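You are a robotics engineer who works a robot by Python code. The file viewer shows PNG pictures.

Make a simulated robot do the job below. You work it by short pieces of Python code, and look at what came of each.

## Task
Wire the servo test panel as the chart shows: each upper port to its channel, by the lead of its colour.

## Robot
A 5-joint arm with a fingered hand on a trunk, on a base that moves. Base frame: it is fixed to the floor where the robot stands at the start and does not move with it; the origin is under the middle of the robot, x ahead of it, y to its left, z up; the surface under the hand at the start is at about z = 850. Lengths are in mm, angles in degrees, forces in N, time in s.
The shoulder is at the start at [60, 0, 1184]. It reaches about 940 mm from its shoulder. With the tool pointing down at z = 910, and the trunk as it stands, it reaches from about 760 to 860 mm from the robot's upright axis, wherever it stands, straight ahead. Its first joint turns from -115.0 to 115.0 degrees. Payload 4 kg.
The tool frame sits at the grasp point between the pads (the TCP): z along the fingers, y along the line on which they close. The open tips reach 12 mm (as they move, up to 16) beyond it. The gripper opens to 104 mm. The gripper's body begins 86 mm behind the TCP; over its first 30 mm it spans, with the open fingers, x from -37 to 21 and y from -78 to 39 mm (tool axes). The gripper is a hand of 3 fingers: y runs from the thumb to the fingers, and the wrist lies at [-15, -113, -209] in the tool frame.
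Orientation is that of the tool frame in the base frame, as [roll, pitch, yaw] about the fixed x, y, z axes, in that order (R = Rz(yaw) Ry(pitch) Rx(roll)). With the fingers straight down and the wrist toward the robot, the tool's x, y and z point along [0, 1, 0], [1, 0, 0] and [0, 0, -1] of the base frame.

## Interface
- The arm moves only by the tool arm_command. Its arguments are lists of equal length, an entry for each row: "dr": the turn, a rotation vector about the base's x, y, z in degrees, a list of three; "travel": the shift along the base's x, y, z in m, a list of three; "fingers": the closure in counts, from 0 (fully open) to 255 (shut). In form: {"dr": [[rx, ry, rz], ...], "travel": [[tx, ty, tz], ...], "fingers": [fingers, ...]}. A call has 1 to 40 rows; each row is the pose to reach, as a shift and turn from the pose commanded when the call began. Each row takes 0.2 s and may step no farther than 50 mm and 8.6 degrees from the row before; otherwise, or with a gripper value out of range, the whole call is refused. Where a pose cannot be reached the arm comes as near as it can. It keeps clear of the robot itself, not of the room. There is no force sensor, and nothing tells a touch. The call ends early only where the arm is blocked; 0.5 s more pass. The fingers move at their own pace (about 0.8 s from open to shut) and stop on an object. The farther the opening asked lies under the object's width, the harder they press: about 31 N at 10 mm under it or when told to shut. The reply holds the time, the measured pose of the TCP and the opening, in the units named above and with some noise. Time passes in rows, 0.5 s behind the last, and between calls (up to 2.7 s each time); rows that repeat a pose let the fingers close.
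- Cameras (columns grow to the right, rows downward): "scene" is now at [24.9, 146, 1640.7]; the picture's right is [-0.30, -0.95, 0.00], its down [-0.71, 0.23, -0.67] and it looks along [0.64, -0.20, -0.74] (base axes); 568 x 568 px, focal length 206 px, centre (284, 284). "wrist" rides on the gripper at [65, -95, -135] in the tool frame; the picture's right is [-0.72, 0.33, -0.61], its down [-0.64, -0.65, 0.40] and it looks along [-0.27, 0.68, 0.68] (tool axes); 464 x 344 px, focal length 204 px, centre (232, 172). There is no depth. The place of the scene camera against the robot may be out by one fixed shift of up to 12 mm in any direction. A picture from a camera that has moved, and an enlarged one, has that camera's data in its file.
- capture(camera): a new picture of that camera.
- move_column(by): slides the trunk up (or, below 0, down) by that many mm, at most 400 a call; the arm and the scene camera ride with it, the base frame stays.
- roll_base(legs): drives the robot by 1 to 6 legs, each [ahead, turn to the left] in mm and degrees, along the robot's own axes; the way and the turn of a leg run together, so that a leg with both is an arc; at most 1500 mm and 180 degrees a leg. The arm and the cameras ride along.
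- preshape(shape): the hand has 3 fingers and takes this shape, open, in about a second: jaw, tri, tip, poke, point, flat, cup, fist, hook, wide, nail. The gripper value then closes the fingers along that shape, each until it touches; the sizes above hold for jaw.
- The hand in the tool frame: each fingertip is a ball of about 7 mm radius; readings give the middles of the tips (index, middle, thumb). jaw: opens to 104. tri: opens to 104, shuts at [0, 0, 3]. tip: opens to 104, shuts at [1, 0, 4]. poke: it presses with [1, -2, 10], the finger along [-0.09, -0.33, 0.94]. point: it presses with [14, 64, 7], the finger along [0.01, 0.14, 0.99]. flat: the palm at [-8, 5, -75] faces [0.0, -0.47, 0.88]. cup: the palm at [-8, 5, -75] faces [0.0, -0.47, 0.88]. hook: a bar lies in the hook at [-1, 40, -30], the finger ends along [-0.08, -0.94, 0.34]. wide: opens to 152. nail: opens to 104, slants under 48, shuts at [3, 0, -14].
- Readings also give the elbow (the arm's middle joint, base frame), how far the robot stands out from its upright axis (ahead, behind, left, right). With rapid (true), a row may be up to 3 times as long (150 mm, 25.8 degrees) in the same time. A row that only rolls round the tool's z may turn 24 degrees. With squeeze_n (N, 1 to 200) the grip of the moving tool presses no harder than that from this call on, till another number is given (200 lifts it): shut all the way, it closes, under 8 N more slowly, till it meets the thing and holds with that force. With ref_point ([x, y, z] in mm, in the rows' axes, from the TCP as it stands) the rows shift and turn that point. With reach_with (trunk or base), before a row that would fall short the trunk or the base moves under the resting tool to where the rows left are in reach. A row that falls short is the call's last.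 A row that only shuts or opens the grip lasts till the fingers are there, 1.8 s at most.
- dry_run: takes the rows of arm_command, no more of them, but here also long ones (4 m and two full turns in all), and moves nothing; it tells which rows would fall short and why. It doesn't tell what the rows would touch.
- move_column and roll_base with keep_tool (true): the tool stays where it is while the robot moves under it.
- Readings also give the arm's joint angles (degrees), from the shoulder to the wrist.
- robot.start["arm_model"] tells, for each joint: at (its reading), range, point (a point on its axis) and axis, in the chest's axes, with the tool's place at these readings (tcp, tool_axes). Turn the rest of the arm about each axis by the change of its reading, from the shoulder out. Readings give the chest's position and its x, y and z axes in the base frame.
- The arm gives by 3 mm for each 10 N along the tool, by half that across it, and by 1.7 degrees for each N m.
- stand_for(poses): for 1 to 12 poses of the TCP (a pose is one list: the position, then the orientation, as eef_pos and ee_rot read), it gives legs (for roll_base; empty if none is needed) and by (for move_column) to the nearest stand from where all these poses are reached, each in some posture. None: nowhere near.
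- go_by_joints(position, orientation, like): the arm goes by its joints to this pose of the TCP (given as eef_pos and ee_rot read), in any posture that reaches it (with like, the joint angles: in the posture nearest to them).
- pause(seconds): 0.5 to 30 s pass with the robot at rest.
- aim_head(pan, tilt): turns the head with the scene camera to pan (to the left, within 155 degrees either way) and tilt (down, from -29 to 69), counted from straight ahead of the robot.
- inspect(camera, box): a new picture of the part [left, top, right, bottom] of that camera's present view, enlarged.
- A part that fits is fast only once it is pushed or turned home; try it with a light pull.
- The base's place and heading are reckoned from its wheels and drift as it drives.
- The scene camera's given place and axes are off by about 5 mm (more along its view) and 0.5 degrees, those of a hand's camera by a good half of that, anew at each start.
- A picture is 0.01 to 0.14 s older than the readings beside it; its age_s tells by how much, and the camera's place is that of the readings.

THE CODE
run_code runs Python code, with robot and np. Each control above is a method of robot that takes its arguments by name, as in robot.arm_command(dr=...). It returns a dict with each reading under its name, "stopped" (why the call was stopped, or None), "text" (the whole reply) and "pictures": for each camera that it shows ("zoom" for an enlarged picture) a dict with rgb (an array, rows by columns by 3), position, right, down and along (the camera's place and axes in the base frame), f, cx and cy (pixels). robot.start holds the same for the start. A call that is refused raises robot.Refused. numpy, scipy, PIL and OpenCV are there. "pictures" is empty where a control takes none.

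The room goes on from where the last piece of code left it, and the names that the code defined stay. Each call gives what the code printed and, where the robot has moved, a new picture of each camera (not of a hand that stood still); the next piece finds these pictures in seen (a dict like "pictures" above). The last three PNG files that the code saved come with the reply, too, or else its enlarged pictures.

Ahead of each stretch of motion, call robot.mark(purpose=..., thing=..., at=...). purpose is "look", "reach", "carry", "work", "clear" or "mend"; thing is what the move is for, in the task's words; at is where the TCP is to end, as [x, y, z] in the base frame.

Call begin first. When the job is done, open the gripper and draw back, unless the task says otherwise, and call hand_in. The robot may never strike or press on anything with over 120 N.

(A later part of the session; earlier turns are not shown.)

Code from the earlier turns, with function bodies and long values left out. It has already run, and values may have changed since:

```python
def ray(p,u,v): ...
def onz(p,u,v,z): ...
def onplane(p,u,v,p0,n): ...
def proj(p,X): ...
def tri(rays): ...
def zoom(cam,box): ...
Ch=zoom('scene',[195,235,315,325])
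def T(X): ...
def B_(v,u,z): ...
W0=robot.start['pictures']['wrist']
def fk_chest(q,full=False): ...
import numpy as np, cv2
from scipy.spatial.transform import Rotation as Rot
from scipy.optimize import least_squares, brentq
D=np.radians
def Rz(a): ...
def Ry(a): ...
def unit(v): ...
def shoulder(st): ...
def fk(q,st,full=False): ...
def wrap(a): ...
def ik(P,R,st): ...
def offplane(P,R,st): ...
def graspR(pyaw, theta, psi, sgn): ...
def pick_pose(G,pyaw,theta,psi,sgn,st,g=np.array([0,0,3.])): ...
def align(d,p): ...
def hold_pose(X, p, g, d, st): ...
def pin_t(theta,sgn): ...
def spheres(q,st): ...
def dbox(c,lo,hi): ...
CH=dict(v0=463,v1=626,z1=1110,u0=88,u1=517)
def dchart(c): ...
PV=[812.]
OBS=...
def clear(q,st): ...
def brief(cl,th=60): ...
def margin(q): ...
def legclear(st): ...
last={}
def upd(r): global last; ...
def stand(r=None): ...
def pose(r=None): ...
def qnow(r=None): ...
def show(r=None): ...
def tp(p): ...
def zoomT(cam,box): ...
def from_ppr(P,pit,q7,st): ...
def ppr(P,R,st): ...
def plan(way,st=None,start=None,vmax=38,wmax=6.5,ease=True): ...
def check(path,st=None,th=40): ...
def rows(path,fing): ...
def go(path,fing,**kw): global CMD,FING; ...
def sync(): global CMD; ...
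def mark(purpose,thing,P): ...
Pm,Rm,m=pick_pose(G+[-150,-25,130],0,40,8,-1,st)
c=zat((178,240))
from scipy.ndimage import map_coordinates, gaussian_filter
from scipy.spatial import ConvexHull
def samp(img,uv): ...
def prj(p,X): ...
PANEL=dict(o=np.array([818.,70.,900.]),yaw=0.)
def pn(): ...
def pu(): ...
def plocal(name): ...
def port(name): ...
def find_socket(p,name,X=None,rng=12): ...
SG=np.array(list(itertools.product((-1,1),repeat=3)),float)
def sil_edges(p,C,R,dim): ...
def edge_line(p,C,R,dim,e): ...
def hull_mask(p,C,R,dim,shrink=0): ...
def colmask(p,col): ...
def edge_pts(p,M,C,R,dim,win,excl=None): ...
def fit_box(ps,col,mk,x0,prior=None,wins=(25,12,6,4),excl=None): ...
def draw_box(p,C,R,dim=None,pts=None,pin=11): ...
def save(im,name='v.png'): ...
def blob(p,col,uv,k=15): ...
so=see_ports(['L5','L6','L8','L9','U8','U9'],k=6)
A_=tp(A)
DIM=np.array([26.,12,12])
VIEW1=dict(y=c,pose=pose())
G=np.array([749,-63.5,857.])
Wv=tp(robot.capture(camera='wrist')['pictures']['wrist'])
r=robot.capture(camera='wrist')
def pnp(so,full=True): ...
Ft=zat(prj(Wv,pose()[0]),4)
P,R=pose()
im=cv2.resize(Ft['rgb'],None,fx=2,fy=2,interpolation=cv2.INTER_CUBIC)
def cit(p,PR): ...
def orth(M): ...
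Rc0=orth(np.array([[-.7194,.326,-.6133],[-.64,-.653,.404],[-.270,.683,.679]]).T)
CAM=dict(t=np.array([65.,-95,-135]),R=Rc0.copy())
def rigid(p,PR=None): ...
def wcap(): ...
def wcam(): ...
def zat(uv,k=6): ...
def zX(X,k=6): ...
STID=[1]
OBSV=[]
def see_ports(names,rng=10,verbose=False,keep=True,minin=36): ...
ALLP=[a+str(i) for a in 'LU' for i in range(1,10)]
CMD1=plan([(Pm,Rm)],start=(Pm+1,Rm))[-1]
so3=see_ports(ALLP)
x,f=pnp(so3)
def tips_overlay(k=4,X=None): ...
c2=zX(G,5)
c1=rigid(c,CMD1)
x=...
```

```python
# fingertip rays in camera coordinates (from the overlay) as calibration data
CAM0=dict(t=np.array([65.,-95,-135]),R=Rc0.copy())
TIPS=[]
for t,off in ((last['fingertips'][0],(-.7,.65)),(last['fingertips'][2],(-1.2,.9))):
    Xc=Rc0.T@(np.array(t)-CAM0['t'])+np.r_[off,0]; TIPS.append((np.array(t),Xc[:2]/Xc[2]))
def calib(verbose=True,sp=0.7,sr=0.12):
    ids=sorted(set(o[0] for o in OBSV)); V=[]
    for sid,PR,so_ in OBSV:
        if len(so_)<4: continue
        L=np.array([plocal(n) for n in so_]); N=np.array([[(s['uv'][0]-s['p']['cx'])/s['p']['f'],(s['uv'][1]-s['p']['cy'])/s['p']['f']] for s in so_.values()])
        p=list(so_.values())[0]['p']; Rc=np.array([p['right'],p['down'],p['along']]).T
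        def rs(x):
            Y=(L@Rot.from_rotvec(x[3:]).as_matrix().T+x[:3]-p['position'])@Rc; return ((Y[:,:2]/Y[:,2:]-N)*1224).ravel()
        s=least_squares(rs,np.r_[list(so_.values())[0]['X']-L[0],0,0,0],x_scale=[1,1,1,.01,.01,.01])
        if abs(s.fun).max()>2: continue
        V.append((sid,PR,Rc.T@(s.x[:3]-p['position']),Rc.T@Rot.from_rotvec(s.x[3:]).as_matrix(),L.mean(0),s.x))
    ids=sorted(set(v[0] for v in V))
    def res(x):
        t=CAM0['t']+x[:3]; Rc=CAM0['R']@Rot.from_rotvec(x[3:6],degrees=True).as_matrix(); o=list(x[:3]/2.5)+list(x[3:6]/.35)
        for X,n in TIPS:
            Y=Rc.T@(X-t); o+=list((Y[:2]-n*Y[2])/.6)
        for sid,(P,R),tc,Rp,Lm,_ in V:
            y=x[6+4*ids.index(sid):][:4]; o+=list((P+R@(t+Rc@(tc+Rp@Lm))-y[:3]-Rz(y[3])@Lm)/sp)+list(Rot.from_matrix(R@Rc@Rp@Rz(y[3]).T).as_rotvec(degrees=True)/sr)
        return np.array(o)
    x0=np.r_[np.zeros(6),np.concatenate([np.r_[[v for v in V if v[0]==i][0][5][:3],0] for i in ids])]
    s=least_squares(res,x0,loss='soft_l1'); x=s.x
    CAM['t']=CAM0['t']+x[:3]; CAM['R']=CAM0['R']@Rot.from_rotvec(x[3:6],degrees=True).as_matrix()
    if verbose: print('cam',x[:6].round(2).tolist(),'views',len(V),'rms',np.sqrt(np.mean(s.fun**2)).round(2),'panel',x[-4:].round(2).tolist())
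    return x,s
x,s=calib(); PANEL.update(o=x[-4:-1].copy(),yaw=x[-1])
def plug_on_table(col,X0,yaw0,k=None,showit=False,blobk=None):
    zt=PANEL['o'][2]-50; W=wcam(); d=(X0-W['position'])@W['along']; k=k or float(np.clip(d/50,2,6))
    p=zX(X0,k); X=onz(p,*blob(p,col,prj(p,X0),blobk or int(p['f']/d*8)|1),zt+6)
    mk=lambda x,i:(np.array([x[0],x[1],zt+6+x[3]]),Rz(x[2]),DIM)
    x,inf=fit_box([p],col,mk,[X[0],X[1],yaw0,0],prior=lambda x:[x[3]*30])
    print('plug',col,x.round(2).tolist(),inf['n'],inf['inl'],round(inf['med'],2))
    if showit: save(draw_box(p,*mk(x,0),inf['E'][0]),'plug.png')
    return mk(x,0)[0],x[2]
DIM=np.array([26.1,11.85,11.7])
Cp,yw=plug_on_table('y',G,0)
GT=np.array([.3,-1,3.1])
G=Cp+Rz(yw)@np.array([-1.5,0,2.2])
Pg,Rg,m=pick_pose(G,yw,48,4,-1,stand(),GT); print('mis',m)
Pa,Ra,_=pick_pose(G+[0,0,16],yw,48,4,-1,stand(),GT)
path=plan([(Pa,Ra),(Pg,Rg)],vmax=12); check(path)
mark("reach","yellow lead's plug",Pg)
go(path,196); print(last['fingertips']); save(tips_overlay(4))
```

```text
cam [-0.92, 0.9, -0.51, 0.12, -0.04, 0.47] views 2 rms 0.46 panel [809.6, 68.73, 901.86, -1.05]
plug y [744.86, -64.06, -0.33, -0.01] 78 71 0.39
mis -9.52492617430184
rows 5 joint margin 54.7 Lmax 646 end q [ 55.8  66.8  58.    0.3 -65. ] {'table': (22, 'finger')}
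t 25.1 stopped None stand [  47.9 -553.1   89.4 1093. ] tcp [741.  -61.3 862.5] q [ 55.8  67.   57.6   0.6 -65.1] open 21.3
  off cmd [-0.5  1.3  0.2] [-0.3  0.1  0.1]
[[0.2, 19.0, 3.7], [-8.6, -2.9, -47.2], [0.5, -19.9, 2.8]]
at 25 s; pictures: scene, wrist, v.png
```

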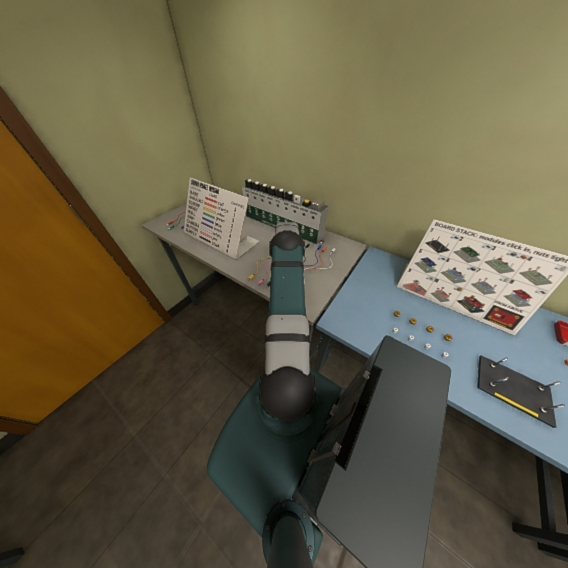

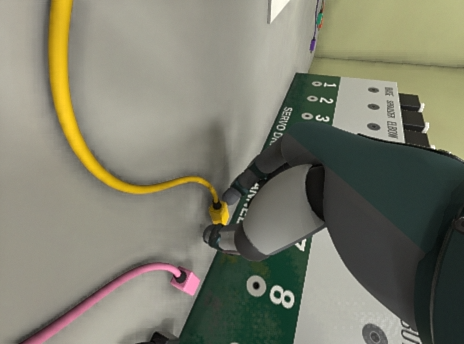

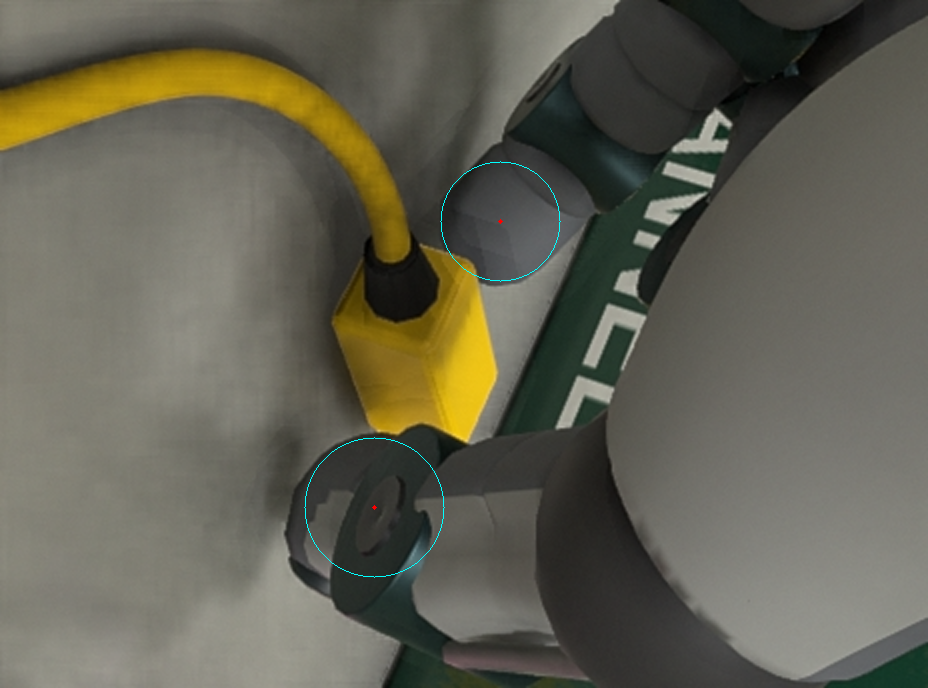

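```python
Cp2,yw2=plug_on_table('y',Cp,yw,k=5)
go([CMD],255); print(last['fingertips'])
g0=zX(CMD[0],6)
Pa,Ra,_=pick_pose(G+[-3,6,35],yw,48,4,-1,stand(),GT)
mark("carry","yellow lead's plug to channel 5",[795,68,902])
path=plan([(Pa,Ra)],vmax=12); go(path,255); print(last['fingertips'])
g1=zX(CMD[0],6)
save(cv2.resize(np.hstack([g0['rgb'],g1['rgb']]),None,fx=1.5,fy=1.5,interpolation=cv2.INTER_CUBIC))
```

```text
plug y [742.56, -64.26, -0.26, -0.02] 87 46 1.04
t 26.6 stopped None stand [  47.9 -553.1   89.4 1093. ] tcp [740.9 -61.1 862.7] q [ 55.8  67.   57.6   0.6 -65.1] open 4.2
  off cmd [-0.6  1.5  0.4] [-0.3  0.1  0.1]
[[1.1, 8.4, 3.9], [-8.6, -4.4, -53.4], [0.1, -11.5, 2.7]]
t 28.0 stopped None stand [  47.8 -553.1   89.4 1093. ] tcp [739.  -54.4 896.8] q [ 55.3  63.4  58.6   3.  -64.9] open 4.2
  off cmd [ 0.5  2.2 -0.5] [ 0.1  0.  -0.1]
[[1.1, 8.4, 3.9], [-9.2, -2.1, -58.5], [0.1, -11.5, 2.7]]
at 28 s; pictures: scene, wrist, v.png
```

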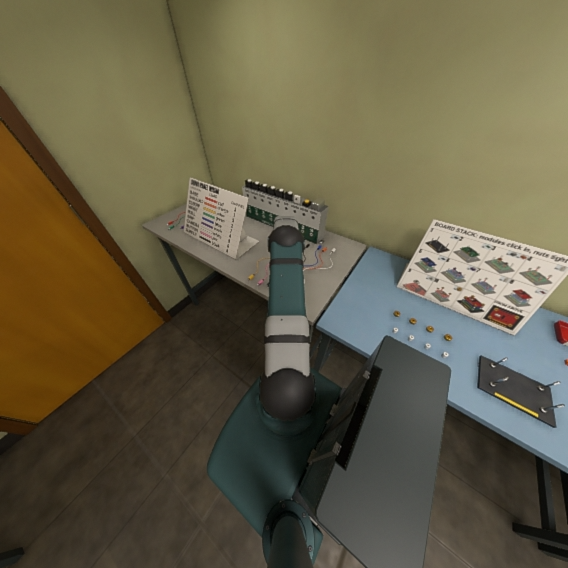

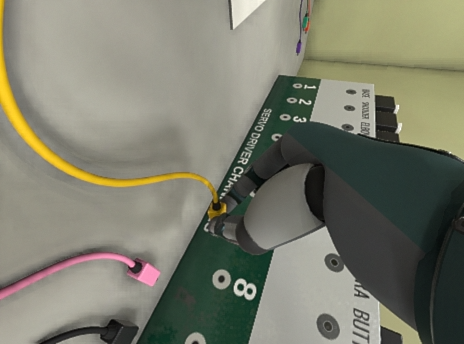

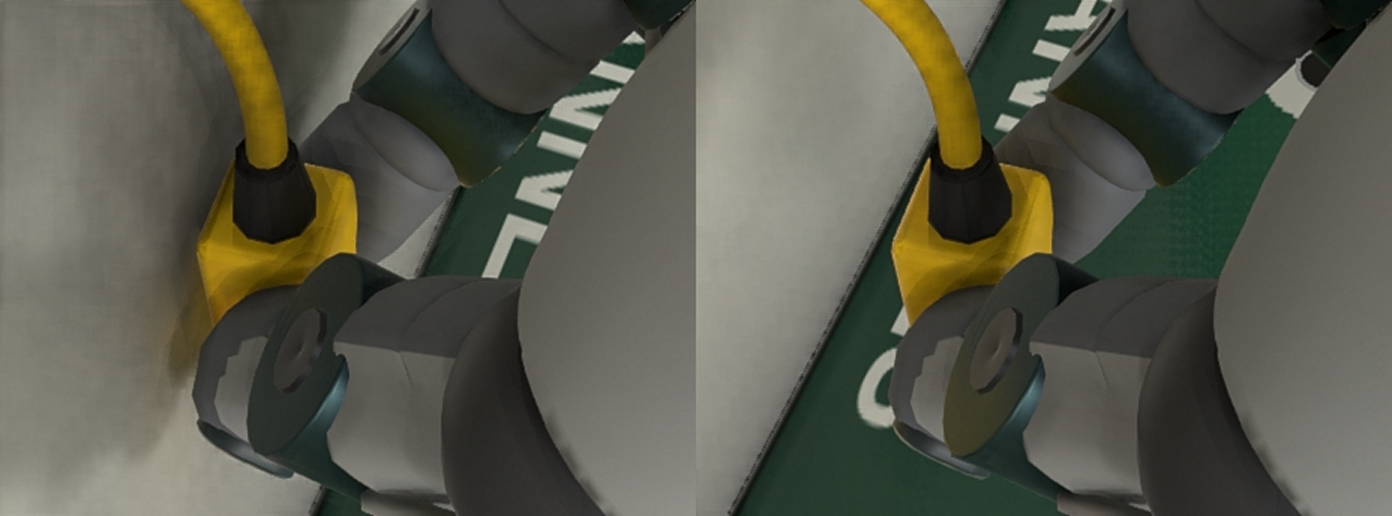

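```python
ID=(np.zeros(3),np.eye(3))
gt=rigid(g1,ID); print(gt['f'],gt['cx'],gt['cy'])
TH=np.array([(120,235),(140,205),(165,187),(200,186),(228,165),(245,166),(280,183),(345,180),(345,344),(120,344)],np.float32)
BOOT=np.array([(152,90),(200,88),(214,135),(205,160),(180,166),(150,150)],np.float32)
def excl(x,n): return cv2.pointPolygonTest(TH,tuple(map(float,x)),True)>-3 or cv2.pointPolygonTest(BOOT,tuple(map(float,x)),True)>-2
def handR(x): # plug axes in tool frame from theta, yaw skew, roll
    p=pin_t(x[0],-1); y=np.array([0,1.,0]); M=np.array([p,y,np.cross(p,y)]).T
    return M@Rz(x[1])@Rot.from_euler('x',x[2],degrees=True).as_matrix()
mk=lambda x,i:(x[:3],handR(x[3:6]),DIM)
for wy in (1,0.1):
    x,inf=fit_box([gt],'y',mk,[0,-1.5,5,48,0,0],prior=lambda x:[(x[1]+1)*wy],wins=(20,12,6,4,3),excl=excl); print(x.round(2).tolist(),inf['n'],inf['inl'],round(inf['med'],2))
    C_,R_,_=mk(x,0); print('tips in plug frame',[(R_.T@(np.array(t)-C_)).round(1) for t in (last['fingertips'][0],last['fingertips'][2])], 'sd',np.sqrt(np.diag(np.linalg.inv(inf['J'].T@inf['J']))).round(2).tolist())
save(draw_box(gt,*mk(x,0),inf['E'][0],pin=10))
Sz=zoomT('scene',[265,215,325,275]); print(prj(Sz,CMD[0]))
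```

```text
1225.1 274.3 -72.6
[2.94, -0.77, 6.62, 54.58, 12.51, -0.49] 49 48 0.16
tips in plug frame [array([0.9, 9.2, 3.2]), array([ -3.8, -10.2,   4.5])] sd [0.66, 0.59, 0.71, 2.38, 3.7, 0.74]
[3.23, -0.4, 6.66, 56.02, 14.53, -0.37] 49 49 0.15
tips in plug frame [array([1.1, 8.8, 3.4]), array([ -4.3, -10.4,   4.7])] sd [0.66, 0.57, 0.82, 2.15, 3.34, 0.79]
[233.1 199.7]
at 28 s; pictures: v.png
```

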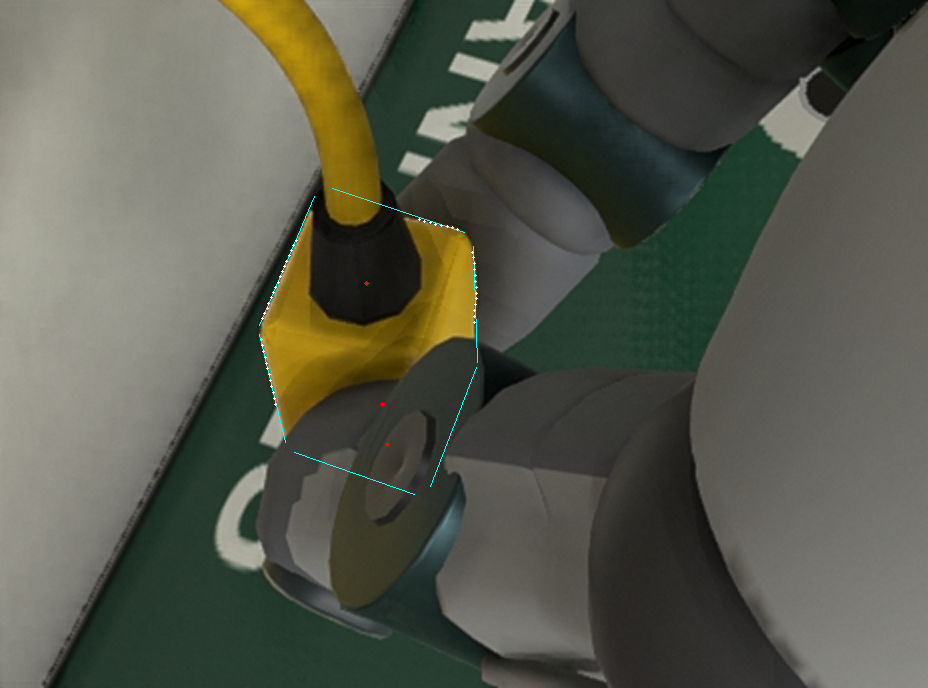

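```python
lib3=r'''
GEO=dict(L=26.1,W=11.85,H=11.7,r0=3.7,r1=2.6,Lb=7.5,ph=0.,rc=1.9,rr=1.0)
def sdist(poly,Q):
    a=poly; b=np.roll(poly,-1,0); e=b-a; d=Q[:,None,:]-a[None]; t=np.clip((d*e).sum(-1)/(e*e).sum(-1),0,1)
    ds=np.linalg.norm(d-t[...,None]*e,axis=-1).min(1); ins=((e[None,:,0]*d[...,1]-e[None,:,1]*d[...,0])>0).all(1)
    return np.where(ins,-ds,ds)
SPH=np.array([unit(v) for v in np.array([[np.cos(a)*np.cos(b),np.sin(a)*np.cos(b),np.sin(b)] for a in np.radians(np.linspace(0,90,5)) for b in np.radians(np.linspace(0,90,5))])])
def part_pts(part,g):
    if part=='box':
        h=np.array([g['L'],g['W'],g['H']])/2-g['rr']; return (SG[:,None,:]*(h+g['rr']*SPH[None])).reshape(-1,3)
    if part=='boot':
        a=D(g['ph'])+np.arange(10)*np.pi/5; c=np.c_[0*a,np.cos(a),np.sin(a)]
        return np.r_[c*g['r0']+[-g['L']/2,0,0],c*g['r1']+[-g['L']/2-g['Lb'],0,0]]
    if part=='cord':
        a=np.arange(32)*np.pi/16; return np.c_[0*a,np.cos(a),np.sin(a)]*g['rc']+[-g['L']/2-g['Lb'],0,0]
    if part=='pin':
        a=np.arange(16)*np.pi/8; c=np.c_[0*a,np.cos(a),np.sin(a)]*g['rp']
        return np.concatenate([c+[g['L']/2,0,0]]+[c*np.cos(b)+[g['L']/2+g['Lp']-g['rp']*(1-np.sin(b)),0,0] for b in D(np.array([0,22,45,67,88]))])
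GEO.update(rp=2.0,Lp=10.)
def sil(p,part,C,R,g):
    uv=prj(p,C+part_pts(part,g)@R.T); return uv[ConvexHull(uv).vertices]
def walk(poly,step=2.5):
    e=np.roll(poly,-1,0)-poly; l=np.linalg.norm(e,axis=1); s=np.r_[0,np.cumsum(l)]; t=np.arange(0,s[-1],step); i=np.searchsorted(s,t,side='right')-1
    return poly[i]+e[i]*((t-s[i])/l[i])[:,None], np.c_[e[i,1],-e[i,0]]/l[i][:,None]
def masks(p,col):
    v=p['rgb'].max(-1).astype(float); hsv=cv2.cvtColor(p['rgb'],cv2.COLOR_RGB2HSV)
    dark=((v<DK[0])&(p['rgb'].max(-1).astype(int)-p['rgb'].min(-1)<DK[1])).astype(float); cm=gaussian_filter(colmask(p,col),1.)
    return dict(box=cm,cord=cm,boot=gaussian_filter(dark,1.),pin=None)
DK=[52,16]
def find_pts(p,M,poly,win,skip):
    img=p['rgb'].astype(float); Q0,N=walk(poly); ts=np.arange(-win,win+.01,.5); out=[]; t2=np.arange(-2.5,2.51,.25)
    for c,n in zip(Q0,N):
        Q=c+ts[:,None]*n
        if Q[:,0].min()<1 or Q[:,1].min()<1 or Q[:,0].max()>img.shape[1]-1 or Q[:,1].max()>img.shape[0]-1 or skip(c,n): continue
        if M is None:
            pr=gaussian_filter(samp(img,Q),(1.5,0)); gq=np.linalg.norm(np.gradient(pr,axis=0),axis=1); gq*=np.exp(-.5*(ts/win)**2); i=gq.argmax()
            if gq[i]<1.2 or i in(0,len(ts)-1): continue
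            x=Q[i]
        else:
            m=map_coordinates(M,[Q[:,1]-.5,Q[:,0]-.5],order=1); idx=np.where((m[:-1]>=.5)&(m[1:]<.5))[0]
            if not len(idx): continue
            i=idx[np.argmin(abs(ts[idx]))]; x=Q[i]+n*.5*(m[i]-.5)/(m[i]-m[i+1])
        for _ in range(2):
            pr=samp(img,x+t2[:,None]*n); a_,b_=pr[:3].mean(0),pr[-3:].mean(0); w=np.clip((pr-b_)@(a_-b_)/((a_-b_)@(a_-b_)+1e-6),0,1); x=x+n*(w.mean()*5.25-2.625)
        if np.linalg.norm(a_-b_)>10 and not skip(x,n): out.append(x)
    return np.array(out).reshape(-1,2)
def fit_plug(ps,cols,mk,x0,prior=None,wins=(10,6,3,2.5),occ=None,parts=('box','boot','cord'),nomask=()):
    Ms=[masks(p,c) for p,c in zip(ps,cols)]; x=np.array(x0,float)
    for w in wins:
        E=[]
        for i,p in enumerate(ps):
            C,R,g=mk(x,i); S={k:sil(p,k,C,R,g) for k in ('box','boot','cord')}; rear=(C-R[:,0]*g['L']/2-p['position'])@R[:,0]>0
            back=unit(prj(p,C-R[:,0]*25)-prj(p,C-R[:,0]*15)); ec=S['cord'].mean(0); rpx=g['rc']*p['f']/((C-p['position'])@p['along'])
            o=(lambda q:False) if occ is None else (lambda q:occ(p,q))
            incord=lambda q:(q-ec)@back>-.2*rpx and abs((q-ec)@np.array([back[1],-back[0]]))<rpx*1.15
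            sk=dict(box=lambda q,n:o(q) or (rear and sdist(S['boot'],q[None])[0]<2.5) or (rear and incord(q)),
                    boot=lambda q,n:o(q) or incord(q) or (not rear and sdist(S['box'],q[None])[0]<2.5),
                    cord=lambda q,n:o(q) or n@back>-.45 or not rear, pin=lambda q,n:o(q) or sdist(S['box'],q[None])[0]<2.5)
            E.append({k:find_pts(p,None if k in nomask else Ms[i][k],sil(p,k,C,R,g),w,sk[k]) for k in parts})
        def res(x): return np.concatenate([sdist(sil(p,k,*mk(x,i)),E[i][k]) for i,p in enumerate(ps) for k in parts if len(E[i][k])])
        fs=max(.5,w/5)
        def tot(x):
            r=res(x); r=np.sign(r)*fs*np.sqrt(np.log1p((r/fs)**2))
            return r if prior is None else np.r_[r,prior(x)]
        s=least_squares(tot,x,jac=lambda x:np.array([(tot(x+d)-tot(x-d))/.02 for d in np.eye(len(x))*.01]).T,max_nfev=15); x=s.x
    r=res(x); return x,dict(n=len(r),inl=int((abs(r)<1).sum()),med=round(float(np.median(abs(r))),2),E=E,J=s.jac,cnt=[{k:len(v) for k,v in e.items()} for e in E])
def draw_plug(p,C,R,g,E=None,k=2,crop=None,gain=1.):
    im=cv2.resize(np.clip(p['rgb']*gain,0,255).astype(np.uint8),None,fx=k,fy=k,interpolation=cv2.INTER_CUBIC); I=lambda u:np.round((np.array(u)*k-.5)*8).astype(np.int32)
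    for part in ('box','boot','cord','pin'): cv2.polylines(im,[I(sil(p,part,C,R,g))],True,(0,255,255),1,cv2.LINE_8,3)
    for v in (E or {}).values():
        for q in v: cv2.circle(im,tuple(int(a) for a in I(q)),8,(255,0,0),-1,cv2.LINE_8,3)
    if crop:
        c=(prj(p,C)*k).astype(int); l=int(np.clip(c[0]-crop,0,max(0,im.shape[1]-2*crop))); t=int(np.clip(c[1]-crop,0,max(0,im.shape[0]-2*crop))); im=im[t:t+2*crop,l:l+2*crop]
    return im
'''
open('lib3.py','w').write(lib3); exec(lib3)
zt=PANEL['o'][2]-50
pk=zX(np.array([745,-121,858.]),6); Xp=onz(pk,*blob(pk,'p',prj(pk,[745,-121,858]),31),zt+6)
ps=[pk,rigid(c2,c2['PR']),rigid(c1,CMD1),A_]; cols='pyyy'
def mk(x,i):
    g=dict(GEO,L=x[0],W=x[1],H=x[2],r0=x[3],r1=x[4],Lb=x[5],rc=x[6],ph=PH); y=x[7+4*i:]
    return np.array([y[0],y[1],y[2]]),Rz(y[3]),g
for PH in (0,18):
    x0=[26,11.9,11.8,3.7,2.6,7.5,1.9, Xp[0],Xp[1],zt+6,0, 744.9,-64,zt+6,-.3, 746.5,-64.3,zt+6,-.7, 404.5,-59.5,856,179.5]
    x,inf=fit_plug(ps,cols,mk,x0,prior=lambda x:[(x[9]-zt-6)*5,(x[13]-zt-6)*5,(x[17]-zt-6)*2,(x[21]-856)*.5])
    print(PH,x.round(2).tolist(),inf['n'],inf['inl'],inf['med'],inf['cnt'])
    if PH==0: save(np.hstack([draw_plug(ps[i],*mk(x,i),inf['E'][i],k=3,crop=330) for i in (0,1)]))
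```

```text
0 [25.79, 11.88, 11.33, 3.88, 2.8, 8.02, 1.73, 742.77, -120.6, 858.17, -1.17, 745.1, -63.97, 857.77, -1.08, 745.74, -63.91, 857.54, -1.16, 404.63, -59.82, 854.65, 179.44] 741 662 0.29 [{'box': 199, 'boot': 84, 'cord': 15}, {'box': 130, 'boot': 50, 'cord': 10}, {'box': 86, 'boot': 31, 'cord': 6}, {'box': 110, 'boot': 20, 'cord': 0}]
18 [25.98, 11.88, 11.29, 3.93, 2.7, 8.12, 1.94, 742.69, -120.61, 858.18, -1.23, 745.06, -63.98, 857.77, -0.99, 745.67, -63.92, 857.54, -0.93, 404.58, -59.87, 854.36, 179.51] 748 695 0.2 [{'box': 200, 'boot': 85, 'cord': 16}, {'box': 130, 'boot': 53, 'cord': 11}, {'box': 86, 'boot': 31, 'cord': 6}, {'box': 110, 'boot': 20, 'cord': 0}]
at 28 s; pictures: v.png
```

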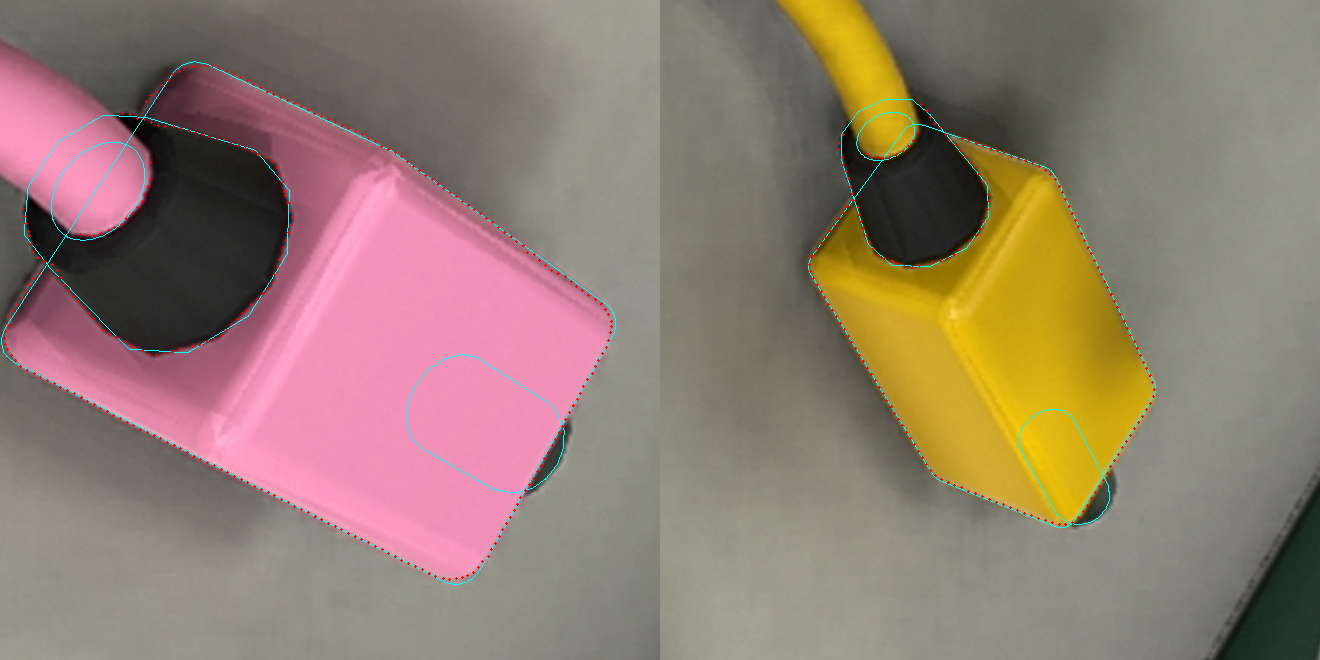

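```python
def mk(x,i):
    g=dict(GEO,L=x[0],W=x[1],H=x[2],r0=x[3],r1=x[4],Lb=x[5],rc=x[6],rr=x[7],ph=18); y=x[8+6*i:]
    return np.array([y[0],y[1],y[2]]),Rot.from_euler('ZYX',y[3:6],degrees=True).as_matrix(),g
x0=[26,11.9,11.5,3.9,2.7,8.1,1.9,1, 742.7,-120.6,858.1,-1.2,0,0, 745.06,-64,857.8,-1,0,0, 745.7,-63.9,857.5,-1,0,0, 404.6,-59.9,854.4,179.5,0,0]
x,inf=fit_plug(ps,cols,mk,x0,prior=lambda x:[(x[0]-26)*30]+[x[8+6*i+k]*.3 for i in (2,3) for k in (4,5)],wins=(3,2.5))
print(x[:8].round(2).tolist()); print(x[8:].reshape(-1,6)); print(inf['n'],inf['inl'],inf['med'])
GEO.update(L=x[0],W=x[1],H=x[2],r0=x[3],r1=x[4],Lb=x[5],rc=x[6],rr=x[7],ph=18)
x4=x[8+18:]
xp,inf=fit_plug([A_],'y',lambda x,i:(x4[:3],Rot.from_euler('ZYX',x4[3:6],degrees=True).as_matrix(),dict(GEO,rp=x[0],Lp=x[1])),[2,10],parts=('pin',),wins=(4,3)); print(xp.round(2).tolist(),inf['n'],inf['inl'])
def npix(p,q): return np.array([(q[0]-p['cx'])/p['f'],(q[1]-p['cy'])/p['f']])*1224
THN=np.array([npix(gt,q) for q in TH],np.float32)
occ=lambda p,q: cv2.pointPolygonTest(THN,tuple(map(float,npix(p,q))),True)>-3
mkh=lambda x,i:(x[:3],handR(x[3:6]),GEO)
for pic in (g0,g1):
  for wy in (3,0.1):
    xh,inf=fit_plug([rigid(pic,ID)],'y',mkh,[2.9,-.8,6.6,52,10,0],prior=lambda x:[(x[1]+1)*wy],occ=occ)
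    C_,R_,_=mkh(xh,0); print(xh.round(2).tolist(),inf['n'],inf['inl'],inf['med'],'tip',(C_+R_[:,0]*23).round(2).tolist(),'sd',np.sqrt(np.diag(np.linalg.inv(inf['J'].T@inf['J']))).round(2).tolist())
print('tips in plug frame',[(R_.T@(np.array(t)-C_)).round(1) for t in (last['fingertips'][0],last['fingertips'][2])])
print('world at grasp',Pg+Rg@C_,Rot.from_matrix(Rg@R_).as_euler('ZYX',degrees=True))
save(draw_plug(gt,C_,R_,GEO,inf['E'][0],k=3,crop=330,gain=1.4))
```

```text
[26.0, 11.91, 11.87, 3.92, 2.67, 8.11, 2.0, 1.63]
[[ 741.9 -120.6  858.6   -1.2    0.3   -0.1]
 [ 744.1  -64.4  858.4   -1.1   -0.    -1. ]
 [ 745.9  -63.9  857.4   -1.2   -0.3   -1.2]
 [ 404.7  -60.   853.6  179.7    0.9   -1.2]]
751 728 0.13
[1.9, 9.7] 25 14
[1.71, -1.37, 6.78, 48.79, 5.58, -0.84] 125 110 0.25 tip [-13.37, 0.87, 24.0] sd [0.15, 0.3, 0.35, 0.38, 0.61, 0.61]
[2.5, -4.07, 4.06, 47.58, 1.65, -3.11] 138 128 0.23 tip [-13.01, -3.4, 21.03] sd [0.18, 0.36, 0.44, 0.27, 0.46, 0.61]
[2.2, -1.47, 7.08, 51.18, 5.44, -2.01] 125 112 0.24 tip [-12.15, 0.71, 24.92] sd [0.15, 0.28, 0.36, 0.46, 0.58, 0.6]
[2.98, -4.83, 3.13, 47.75, 1.43, -3.38] 153 140 0.22 tip [-12.48, -4.25, 20.15] sd [0.14, 0.29, 0.38, 0.3, 0.36, 0.53]
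tips in plug frame [array([ 2.2, 13.1,  1.6]), array([ 1.5, -6.8,  2. ])]
world at grasp [740.9 -67.7 858.3] [-8.4 -0.2 -7.4]
at 28 s; pictures: v.png
```

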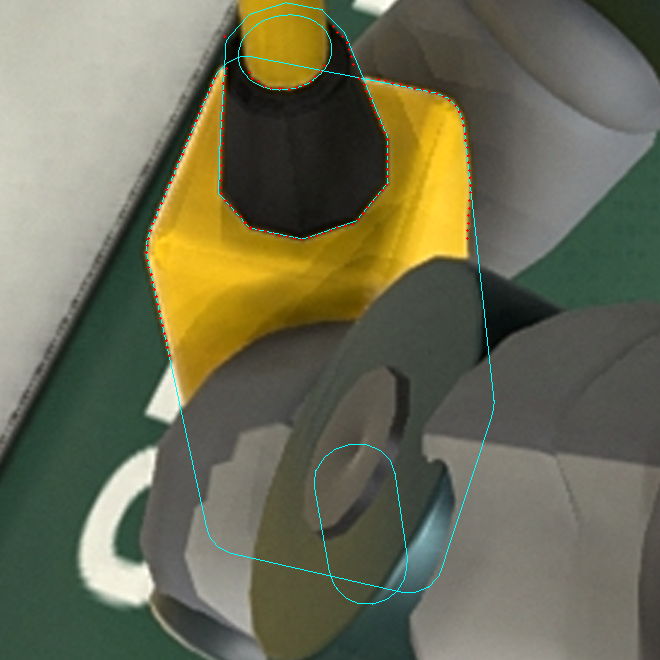

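```python
def to_cam(X): return CAM['R'].T@(X-CAM['t'])
def occ_m1(p,q):
    n=npix(p,q); return cv2.pointPolygonTest(THN,tuple(map(float,n)),True)>-3 or (n[0]>-62 and n[1]>215)
def in_hand(col,x0,occ,showit=True,n=2,wy=0.05,wins=(10,6,3,2.5),sgn=-1,parts=('box','boot','cord'),nomask=()):
    ps=[rigid(zX(CMD[0]+CMD[1]@np.array(x0[:3]),6),ID) for _ in range(n)]
    def hR(x):
        p=pin_t(x[0],sgn); y=np.array([0,1.,0]); return np.array([p,y,np.cross(p,y)]).T@Rz(x[1])@Rot.from_euler('x',x[2],degrees=True).as_matrix()
    mkh=lambda x,i:(x[:3],hR(x[3:6]),GEO); ym=(last['fingertips'][0][1]+last['fingertips'][2][1])/2+.5
    xh,inf=fit_plug(ps,col*n,mkh,x0,prior=lambda x:[(x[1]-ym)*wy],occ=occ,wins=wins,parts=parts,nomask=nomask); C_,R_,_=mkh(xh,0); tip=C_+R_[:,0]*23
    print('hand',xh.round(2).tolist(),inf['n'],inf['inl'],inf['med'],'tip',tip.round(2).tolist(),'ym %.1f'%ym)
    if showit: save(draw_plug(ps[0],C_,R_,GEO,inf['E'][0],k=2,crop=260,gain=1.4),'hand.png')
    return dict(x=xh,C=C_,R=R_,tip=tip,d=R_[:,0],ym=ym,Cc=to_cam(C_),pic=ps[0])
print(npix(gt,(236,120)),npix(gt,(236,170)))
mark("carry","yellow lead's plug to channel 5",[770,70,902])
upd(robot.roll_base(legs=[[135,0]])); show()
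oldP,oldR=CMD; old_st=(47.85,-553.07,89.4,1093.)
def carry_cmd(old_st,new_st):
    global CMD
    M=Rz(new_st[2]-old_st[2]); a=np.array([old_st[0],old_st[1],old_st[3]]); b=np.array([new_st[0],new_st[1],new_st[3]])
    CMD=(b+M@(CMD[0]-a),M@CMD[1]); print('cmd-meas',CMD[0]-pose()[0])
carry_cmd(old_st,stand()); STID[0]+=1
so=see_ports(ALLP,rng=14); x,f=pnp(so); print(list(so),x.round(2).tolist(),abs(f).max())
Hd=in_hand('y',[2.9,-4.4,3.5,47.7,1.5,-3],occ_m1)
```

```text
[-38.3 192.4] [-38.3 242.4]
t 29.6 stopped None stand [  47.9 -417.4   89.5 1093.4] tcp [738.9  79.  897. ] q [ 55.3  63.5  58.6   3.  -64.9] open 4.2
cmd-meas [-1.   0.9  0.7]
['L1', 'L5', 'L6', 'U5'] [806.41, 71.74, 902.55, 0.05, 0.3, -1.02] 0.10884335542806296
hand [3.29, -4.64, 3.12, 47.41, 0.2, -2.26] 297 278 0.2 tip [-12.27, -4.56, 20.05] ym -0.5
at 30 s; pictures: scene, wrist, hand.png
```

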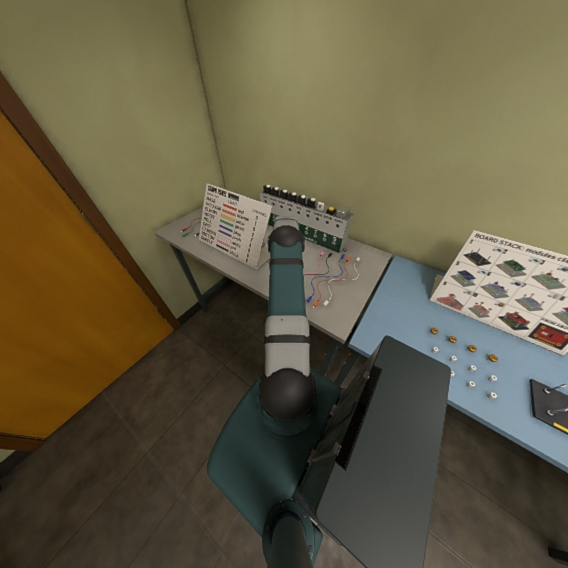

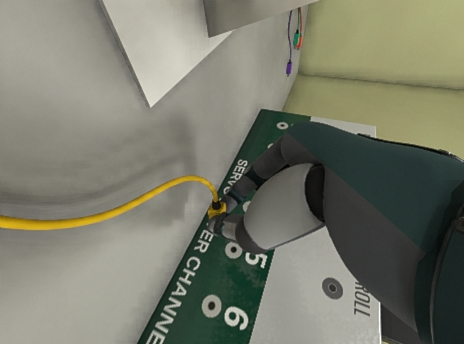

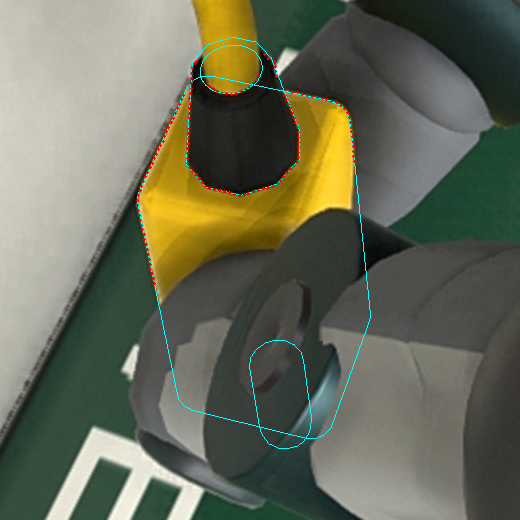

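```python
MID=[(Hd['Cc'],-1.0)]
src=open('lib.py').read()
def calib(verbose=True,sp=0.7,sr=0.15,store=True):
    V=[]
    for sid,PR,so_ in OBSV:
        if len(so_)<4: continue
        L=np.array([plocal(n) for n in so_]); N=np.array([[(s['uv'][0]-s['p']['cx'])/s['p']['f'],(s['uv'][1]-s['p']['cy'])/s['p']['f']] for s in so_.values()])
        if np.linalg.svd(L-L.mean(0))[1][1]<30: continue
        p=list(so_.values())[0]['p']; Rc=np.array([p['right'],p['down'],p['along']]).T
        def rs(x):
            Y=(L@Rot.from_rotvec(x[3:]).as_matrix().T+x[:3]-p['position'])@Rc; return ((Y[:,:2]/Y[:,2:]-N)*1224).ravel()
        s=least_squares(rs,np.r_[list(so_.values())[0]['X']-L[0],0,0,0],x_scale=[1,1,1,.01,.01,.01])
        if abs(s.fun).max()>2: continue
        V.append((sid,PR,Rc.T@(s.x[:3]-p['position']),Rc.T@Rot.from_rotvec(s.x[3:]).as_matrix(),L.mean(0),s.x))
    ids=sorted(set(v[0] for v in V))
    def res(x):
        t=CAM0['t']+x[:3]; Rc=CAM0['R']@Rot.from_rotvec(x[3:6],degrees=True).as_matrix(); o=list(x[:3]/3.5)+list(x[3:6]/.35)
        for X,n in TIPS:
            Y=Rc.T@(X-t); o+=list((Y[:2]-n*Y[2])/.6)
        for Cc,ym in MID: o.append(((t+Rc@Cc)[1]-ym)/.8)
        for sid,(P,R),tc,Rp,Lm,_ in V:
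            y=x[6+4*ids.index(sid):][:4]; o+=list((P+R@(t+Rc@(tc+Rp@Lm))-y[:3]-Rz(y[3])@Lm)/sp)+list(Rot.from_matrix(R@Rc@Rp@Rz(y[3]).T).as_rotvec(degrees=True)/sr)
        return np.array(o)
    x0=np.r_[np.zeros(6),np.concatenate([np.r_[[v for v in V if v[0]==i][0][5][:3],0] for i in ids])]
    s=least_squares(res,x0,loss='soft_l1'); x=s.x
    if store: CAM['t']=CAM0['t']+x[:3]; CAM['R']=CAM0['R']@Rot.from_rotvec(x[3:6],degrees=True).as_matrix()
    if verbose: print('cam',x[:6].round(2).tolist(),'views',len(V),'rms',np.sqrt(np.mean(s.fun**2)).round(2),'panel',x[-4:].round(2).tolist())
    return x,s
x,s=calib(); PANEL.update(o=x[-4:-1].copy(),yaw=x[-1])
def locate(target,rng=8,names=None,verbose=False,setp=True,sy=0.3):
    """pose of the panel from the present hand view; returns the target socket's place"""
    so=see_ports(names or ALLP,rng=rng,verbose=verbose); Lt=plocal(target)
    def res(x):
        Rp=Rz(x[5])@Rot.from_rotvec([x[3],x[4],0],degrees=True).as_matrix(); o=[]
        for nm,s in so.items(): o+=list((prj(s['p'],x[:3]+Rp@(plocal(nm)-Lt))-s['uv'])*1224/s['p']['f']/.4)
        return np.r_[o,x[3:5]/.2,(x[5]-PANEL['yaw'])/sy,(x[:3]-port(target))/10]
    s=least_squares(res,[*port(target),0,0,PANEL['yaw']]); x=s.x; sd=np.sqrt(np.diag(np.linalg.inv(s.jac.T@s.jac)))
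    print('locate',target,list(so),x.round(2).tolist(),'moved',(x[:3]-port(target)).round(2).tolist(),'sd',sd[:3].round(2).tolist(),'maxres %.1f'%(abs(s.fun[:-6]).max()*.4 if so else -1))
    if setp and len(so)>=2:
        if len(so)>=4: PANEL['yaw']=x[5]
        PANEL['o']=x[:3]-Rz(PANEL['yaw'])@Lt
    return x[:3]
X5=locate('L5')
Hd=in_hand('y',[2.,-1,6,47.5,0.5,-2.3],occ_m1,showit=False)
def ins_pose(X,dist,H): return hold_pose(X-pn()*dist,pn(),H['tip'],H['d'],stand())
Pi,Ri=ins_pose(X5,6,Hd); check([ins_pose(X5,-12,Hd)])
path=plan([(Pi,Ri)],vmax=15,wmax=4); check(path)
go(path,255)
X5=locate('L5',verbose=True); Hd=in_hand('y',Hd['x'],occ_m1)
print('tip rel socket',CMD[0]+CMD[1]@Hd['tip']-X5, CMD[1]@Hd['d']*100)
```

```text
cam [-2.53, 3.72, 3.45, 0.09, 0.01, 0.39] views 3 rms 0.61 panel [810.97, 73.76, 901.21, -1.01]
locate L5 ['L1', 'L5', 'L6', 'U5'] [811.0, 73.78, 901.18, 0.03, 0.08, -0.98] moved [0.04, 0.02, -0.03] sd [0.2, 0.04, 0.04] maxres 0.2
hand [1.48, -1.85, 7.0, 47.31, 0.11, -2.25] 298 282 0.19 tip [-14.11, -1.8, 23.91] ym -0.5
rows 1 joint margin 10.3 Lmax 713 end q [ 57.1  84.2  12.3  38.8 -80.2] {'chart': (23, 'fore'), 'panel': (38, 'finger')}
rows 7 joint margin 16.6 Lmax 697 end q [ 56.5  81.   18.6  35.2 -79.3] {'chart': (5, 'flange')}
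t 31.7 stopped None stand [  47.2 -419.6   89.4 1094.9] tcp [778.9  77.  904.6] q [ 56.5  80.8  19.2  34.6 -79.2] open 4.2
  off cmd [ 1.  -1.  -1.5] [ 0.2 -0.2 -0.3]
L1 [814.62, 285.1, 902.56] r 8.84 sc 0.13 inl 15 False
L2 [813.85, 240.0, 901.81] r 8.62 sc 0.35 inl 24 False
L3 [813.03, 192.05, 895.47] r 9.71 sc 0.15 inl 17 False
L4 [811.96, 129.59, 899.96] r 8.26 sc 0.34 inl 12 False
L5 [811.15, 82.39, 906.58] r 8.41 sc 0.50 inl 26 False
L6 [810.08, 20.17, 900.1] r 9.07 sc 0.86 inl 66 True
U1 [814.78, 294.47, 992.65] r 8.31 sc 0.34 inl 20 False
U2 [813.81, 237.59, 994.71] r 8.45 sc 0.18 inl 19 False
U3 [812.74, 175.46, 994.05] r 8.44 sc 0.26 inl 12 False
U4 [812.42, 156.62, 1035.73] r 56.71 sc 0.33 inl 18 False
U5 [811.03, 75.34, 999.95] r 9.12 sc 0.88 inl 71 True
locate L5 ['L6', 'U5'] [811.1, 75.17, 899.96, -0.1, -0.03, -0.95] moved [0.1, 1.39, -1.22] sd [0.25, 0.05, 0.05] maxres 0.0
hand [1.45, -1.78, 7.13, 47.16, -0.14, -2.28] 296 274 0.2 tip [-14.19, -1.83, 24.0] ym -0.9
tip rel socket [-6.  -1.3  1.2] [100.   -2.    0.4]
at 32 s; pictures: scene, wrist, hand.png
```

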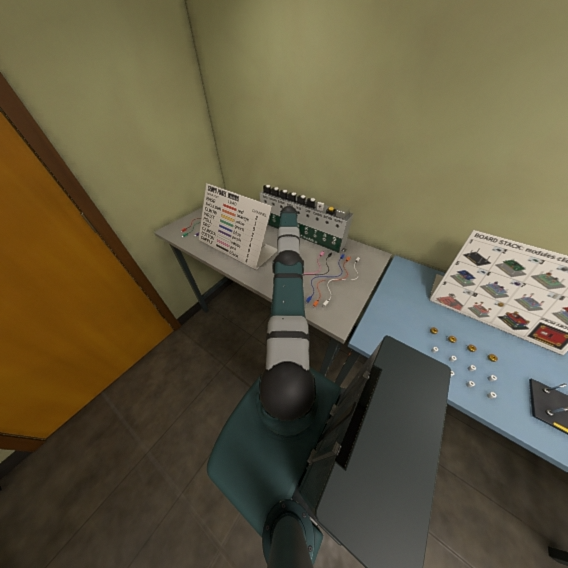

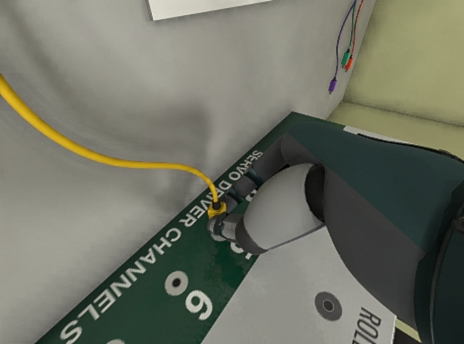

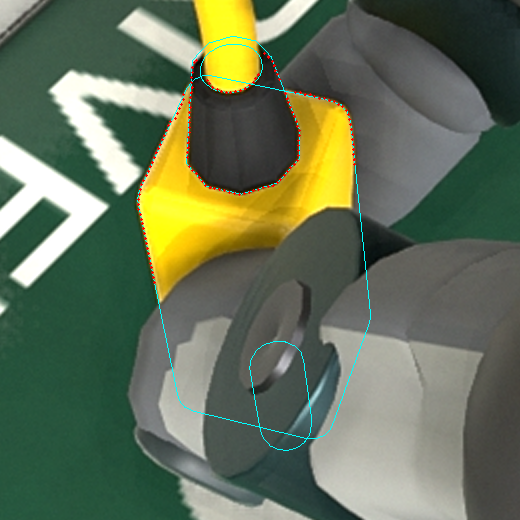

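```python
V3=rigid(dict(f=204.1,cx=232.,cy=172.),CMD1)
Xc,e=tri([ray(V3,398,122),ray(tp(W0),138,80),ray(tp(Ch),541,151)]); print('top corner',Xc,e)
print('foot',onz(V3,212,129,851),onz(wcam(),155,20,850))
for v in (611,): print(onplane(V3,398,122,[0,Xc[1],0],[0,1,0]))
print(x[-12:].reshape(-1,4))
for du in (0,50,75,100,125):
    st=list(stand()); st[1]+=du
    for dist in (6,-12):
        P,R=hold_pose(X5-pn()*dist,pn(),Hd['tip'],Hd['d'],st); q,o,L=ik(P,R,st); print(du,dist,q,round(L),brief(clear(q,st),50))
```

```text
top corner [ 613.8   91.1 1115.1] [0.8, 2.0, 2.7]
foot [655.4  95.1 851. ] [653.6  97.6 850. ]
[ 613.4   91.1 1114.4]
[[  3.4   0.1   0.    0.4]
 [813.8  70.8 900.   -1. ]
 [811.   73.8 901.2  -1. ]]
0 6 [ 56.3  84.4  12.3  38.4 -79.4] 700 {'chart': (15, 'flange'), 'panel': (45, 'finger')}
0 -12 [ 56.9  84.3  12.3  38.9 -80.3] 717 {'chart': (23, 'flange'), 'panel': (41, 'finger')}
50 6 [ 59.1  70.7  38.7  27.5 -83.2] 680 {'chart': (5, 'fore'), 'panel': (43, 'finger')}
50 -12 [ 59.7  79.9  20.6  36.7 -84.1] 696 {'chart': (8, 'fore'), 'panel': (25, 'finger')}
75 6 [ 60.5  67.4  44.9  25.3 -85.2] 670 {'chart': (0, 'fore'), 'panel': (43, 'finger')}
75 -12 [ 61.1  73.4  33.1  31.5 -86. ] 687 {'chart': (4, 'fore'), 'panel': (25, 'finger')}
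100 6 [ 62.1  64.7  50.   23.7 -87.3] 661 {'chart': (-6, 'fore'), 'panel': (43, 'finger')}
100 -12 [ 62.6  69.7  40.2  28.8 -88. ] 677 {'chart': (0, 'fore'), 'panel': (25, 'finger')}
125 6 [ 63.6  62.5  54.2  22.4 -89.3] 652 {'chart': (-11, 'fore'), 'panel': (43, 'finger')}
125 -12 [ 64.2  66.9  45.6  26.9 -90.1] 669 {'chart': (-5, 'fore'), 'panel': (25, 'finger')}
at 32 s; pictures: none, as the robot has not moved
```

```python
def set_obs():
    o=PANEL['o']; CH.update(v0=o[0]-345,v1=o[0]-199,z1=o[2]+215,u0=o[1]+20,u1=o[1]+446); PV[0]=o[0]
    OBS['panel']=lambda c:dbox(Rz(-PANEL['yaw'])@(c-PANEL['o']),(0,-258,-100),(90,260,142))
    OBS['servos']=lambda c:dbox(Rz(-PANEL['yaw'])@(c-PANEL['o']),(8,-255,100),(80,255,190))
set_obs()
def check(path,st=None,th=40,lim=8,Lmax=692):
    st=st or stand(); worst={}; mm=1e9; Lm=0
    for P,R in path:
        q,o,L=ik(P,R,st); mm=min(mm,margin(q)); Lm=max(Lm,L)
        for k,v in clear(q,st).items():
            if k not in worst or v[0]<worst[k][0]: worst[k]=v
    print('rows',len(path),'joint margin %.1f'%mm,'Lmax %.0f'%Lm,'end q',q,brief(worst,th))
    assert mm>1 and Lm<Lmax and min(v[0] for v in worst.values())>=lim, 'path check failed'
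mark("mend","yellow lead's plug to channel 5",CMD[0])
path=plan([ins_pose(X5,17,Hd)],vmax=10); check(path,Lmax=700); go(path,255)
upd(robot.roll_base(legs=[[78,0]],keep_tool=True)); show(); print(last['text'][:200])
sync(); STID[0]+=1
X5=locate('L5'); Hd=in_hand('y',Hd['x'],occ_m1,showit=False)
print('tip rel socket',CMD[0]+CMD[1]@Hd['tip']-X5, CMD[1]@Hd['d']*100)
check([ins_pose(X5,d,Hd) for d in (5,-13)])
```

```text
rows 2 joint margin 21.8 Lmax 695 end q [ 55.9  75.7  29.4  29.7 -78.8] {'chart': (23, 'flange')}
t 32.6 stopped None stand [  47.3 -419.6   89.4 1094.9] tcp [768.4  77.4 904.6] q [ 56.   75.4  30.   29.6 -78.9] open 4.2
  off cmd [ 1.5 -2.  -0.4] [-0.1  0.3 -0.1]
t 33.5 stopped None stand [  48.9 -403.9   89.4 1094.4] tcp [767.6  79.1 904.4] q [ 56.7  71.9  36.8  26.2 -79.5] open 4.2
t: 33.5
eef_pos: [742.5, -210.3, 904.4]
ee_rot: [-153.5, 44.1, 176.2]
opening: 4.2
shape: tip
fingertips: [[1.1, 8.4, 3.9], [-9.2, -2.1, -58.5], [1.1, -11.2, 1.9]]
joint angles: [56.7, 71.9, 0.0, 36.8
locate L5 ['L5', 'L6', 'U5'] [811.52, 73.13, 899.5, 0.11, 0.16, -0.85] moved [0.42, -2.04, -0.45] sd [0.14, 0.04, 0.04] maxres 0.6
hand [1.41, -1.75, 7.17, 47.13, -0.12, -2.32] 292 273 0.19 tip [-14.23, -1.79, 24.03] ym -0.9
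tip rel socket [-16.7   1.9  -0.1] [100.   -2.3   0.3]
rows 2 joint margin 10.3 Lmax 709 end q [ 57.9  84.2  12.3  39.6 -81.5] {'chart': (24, 'fore'), 'panel': (33, 'finger')}
Traceback (most recent call last):
  File "code31", line 21, in <module>
    check([ins_pose(X5,d,Hd) for d in (5,-13)])
    ~~~~~^^^^^^^^^^^^^^^^^^^^^^^^^^^^^^^^^^^^^^
  File "code31", line 14, in check
    assert mm>1 and Lm<Lmax and min(v[0] for v in worst.values())>=lim, 'path check failed'
           ^^^^^^^^^^^^^^^^^^^^^^^^^^^^^^^^^^^^^^^^^^^^^^^^^^^^^^^^^^^
AssertionError: path check failed
at 33 s; pictures: scene, wrist, 167_zoom.png, 168_zoom.png, 169_zoom.png
```

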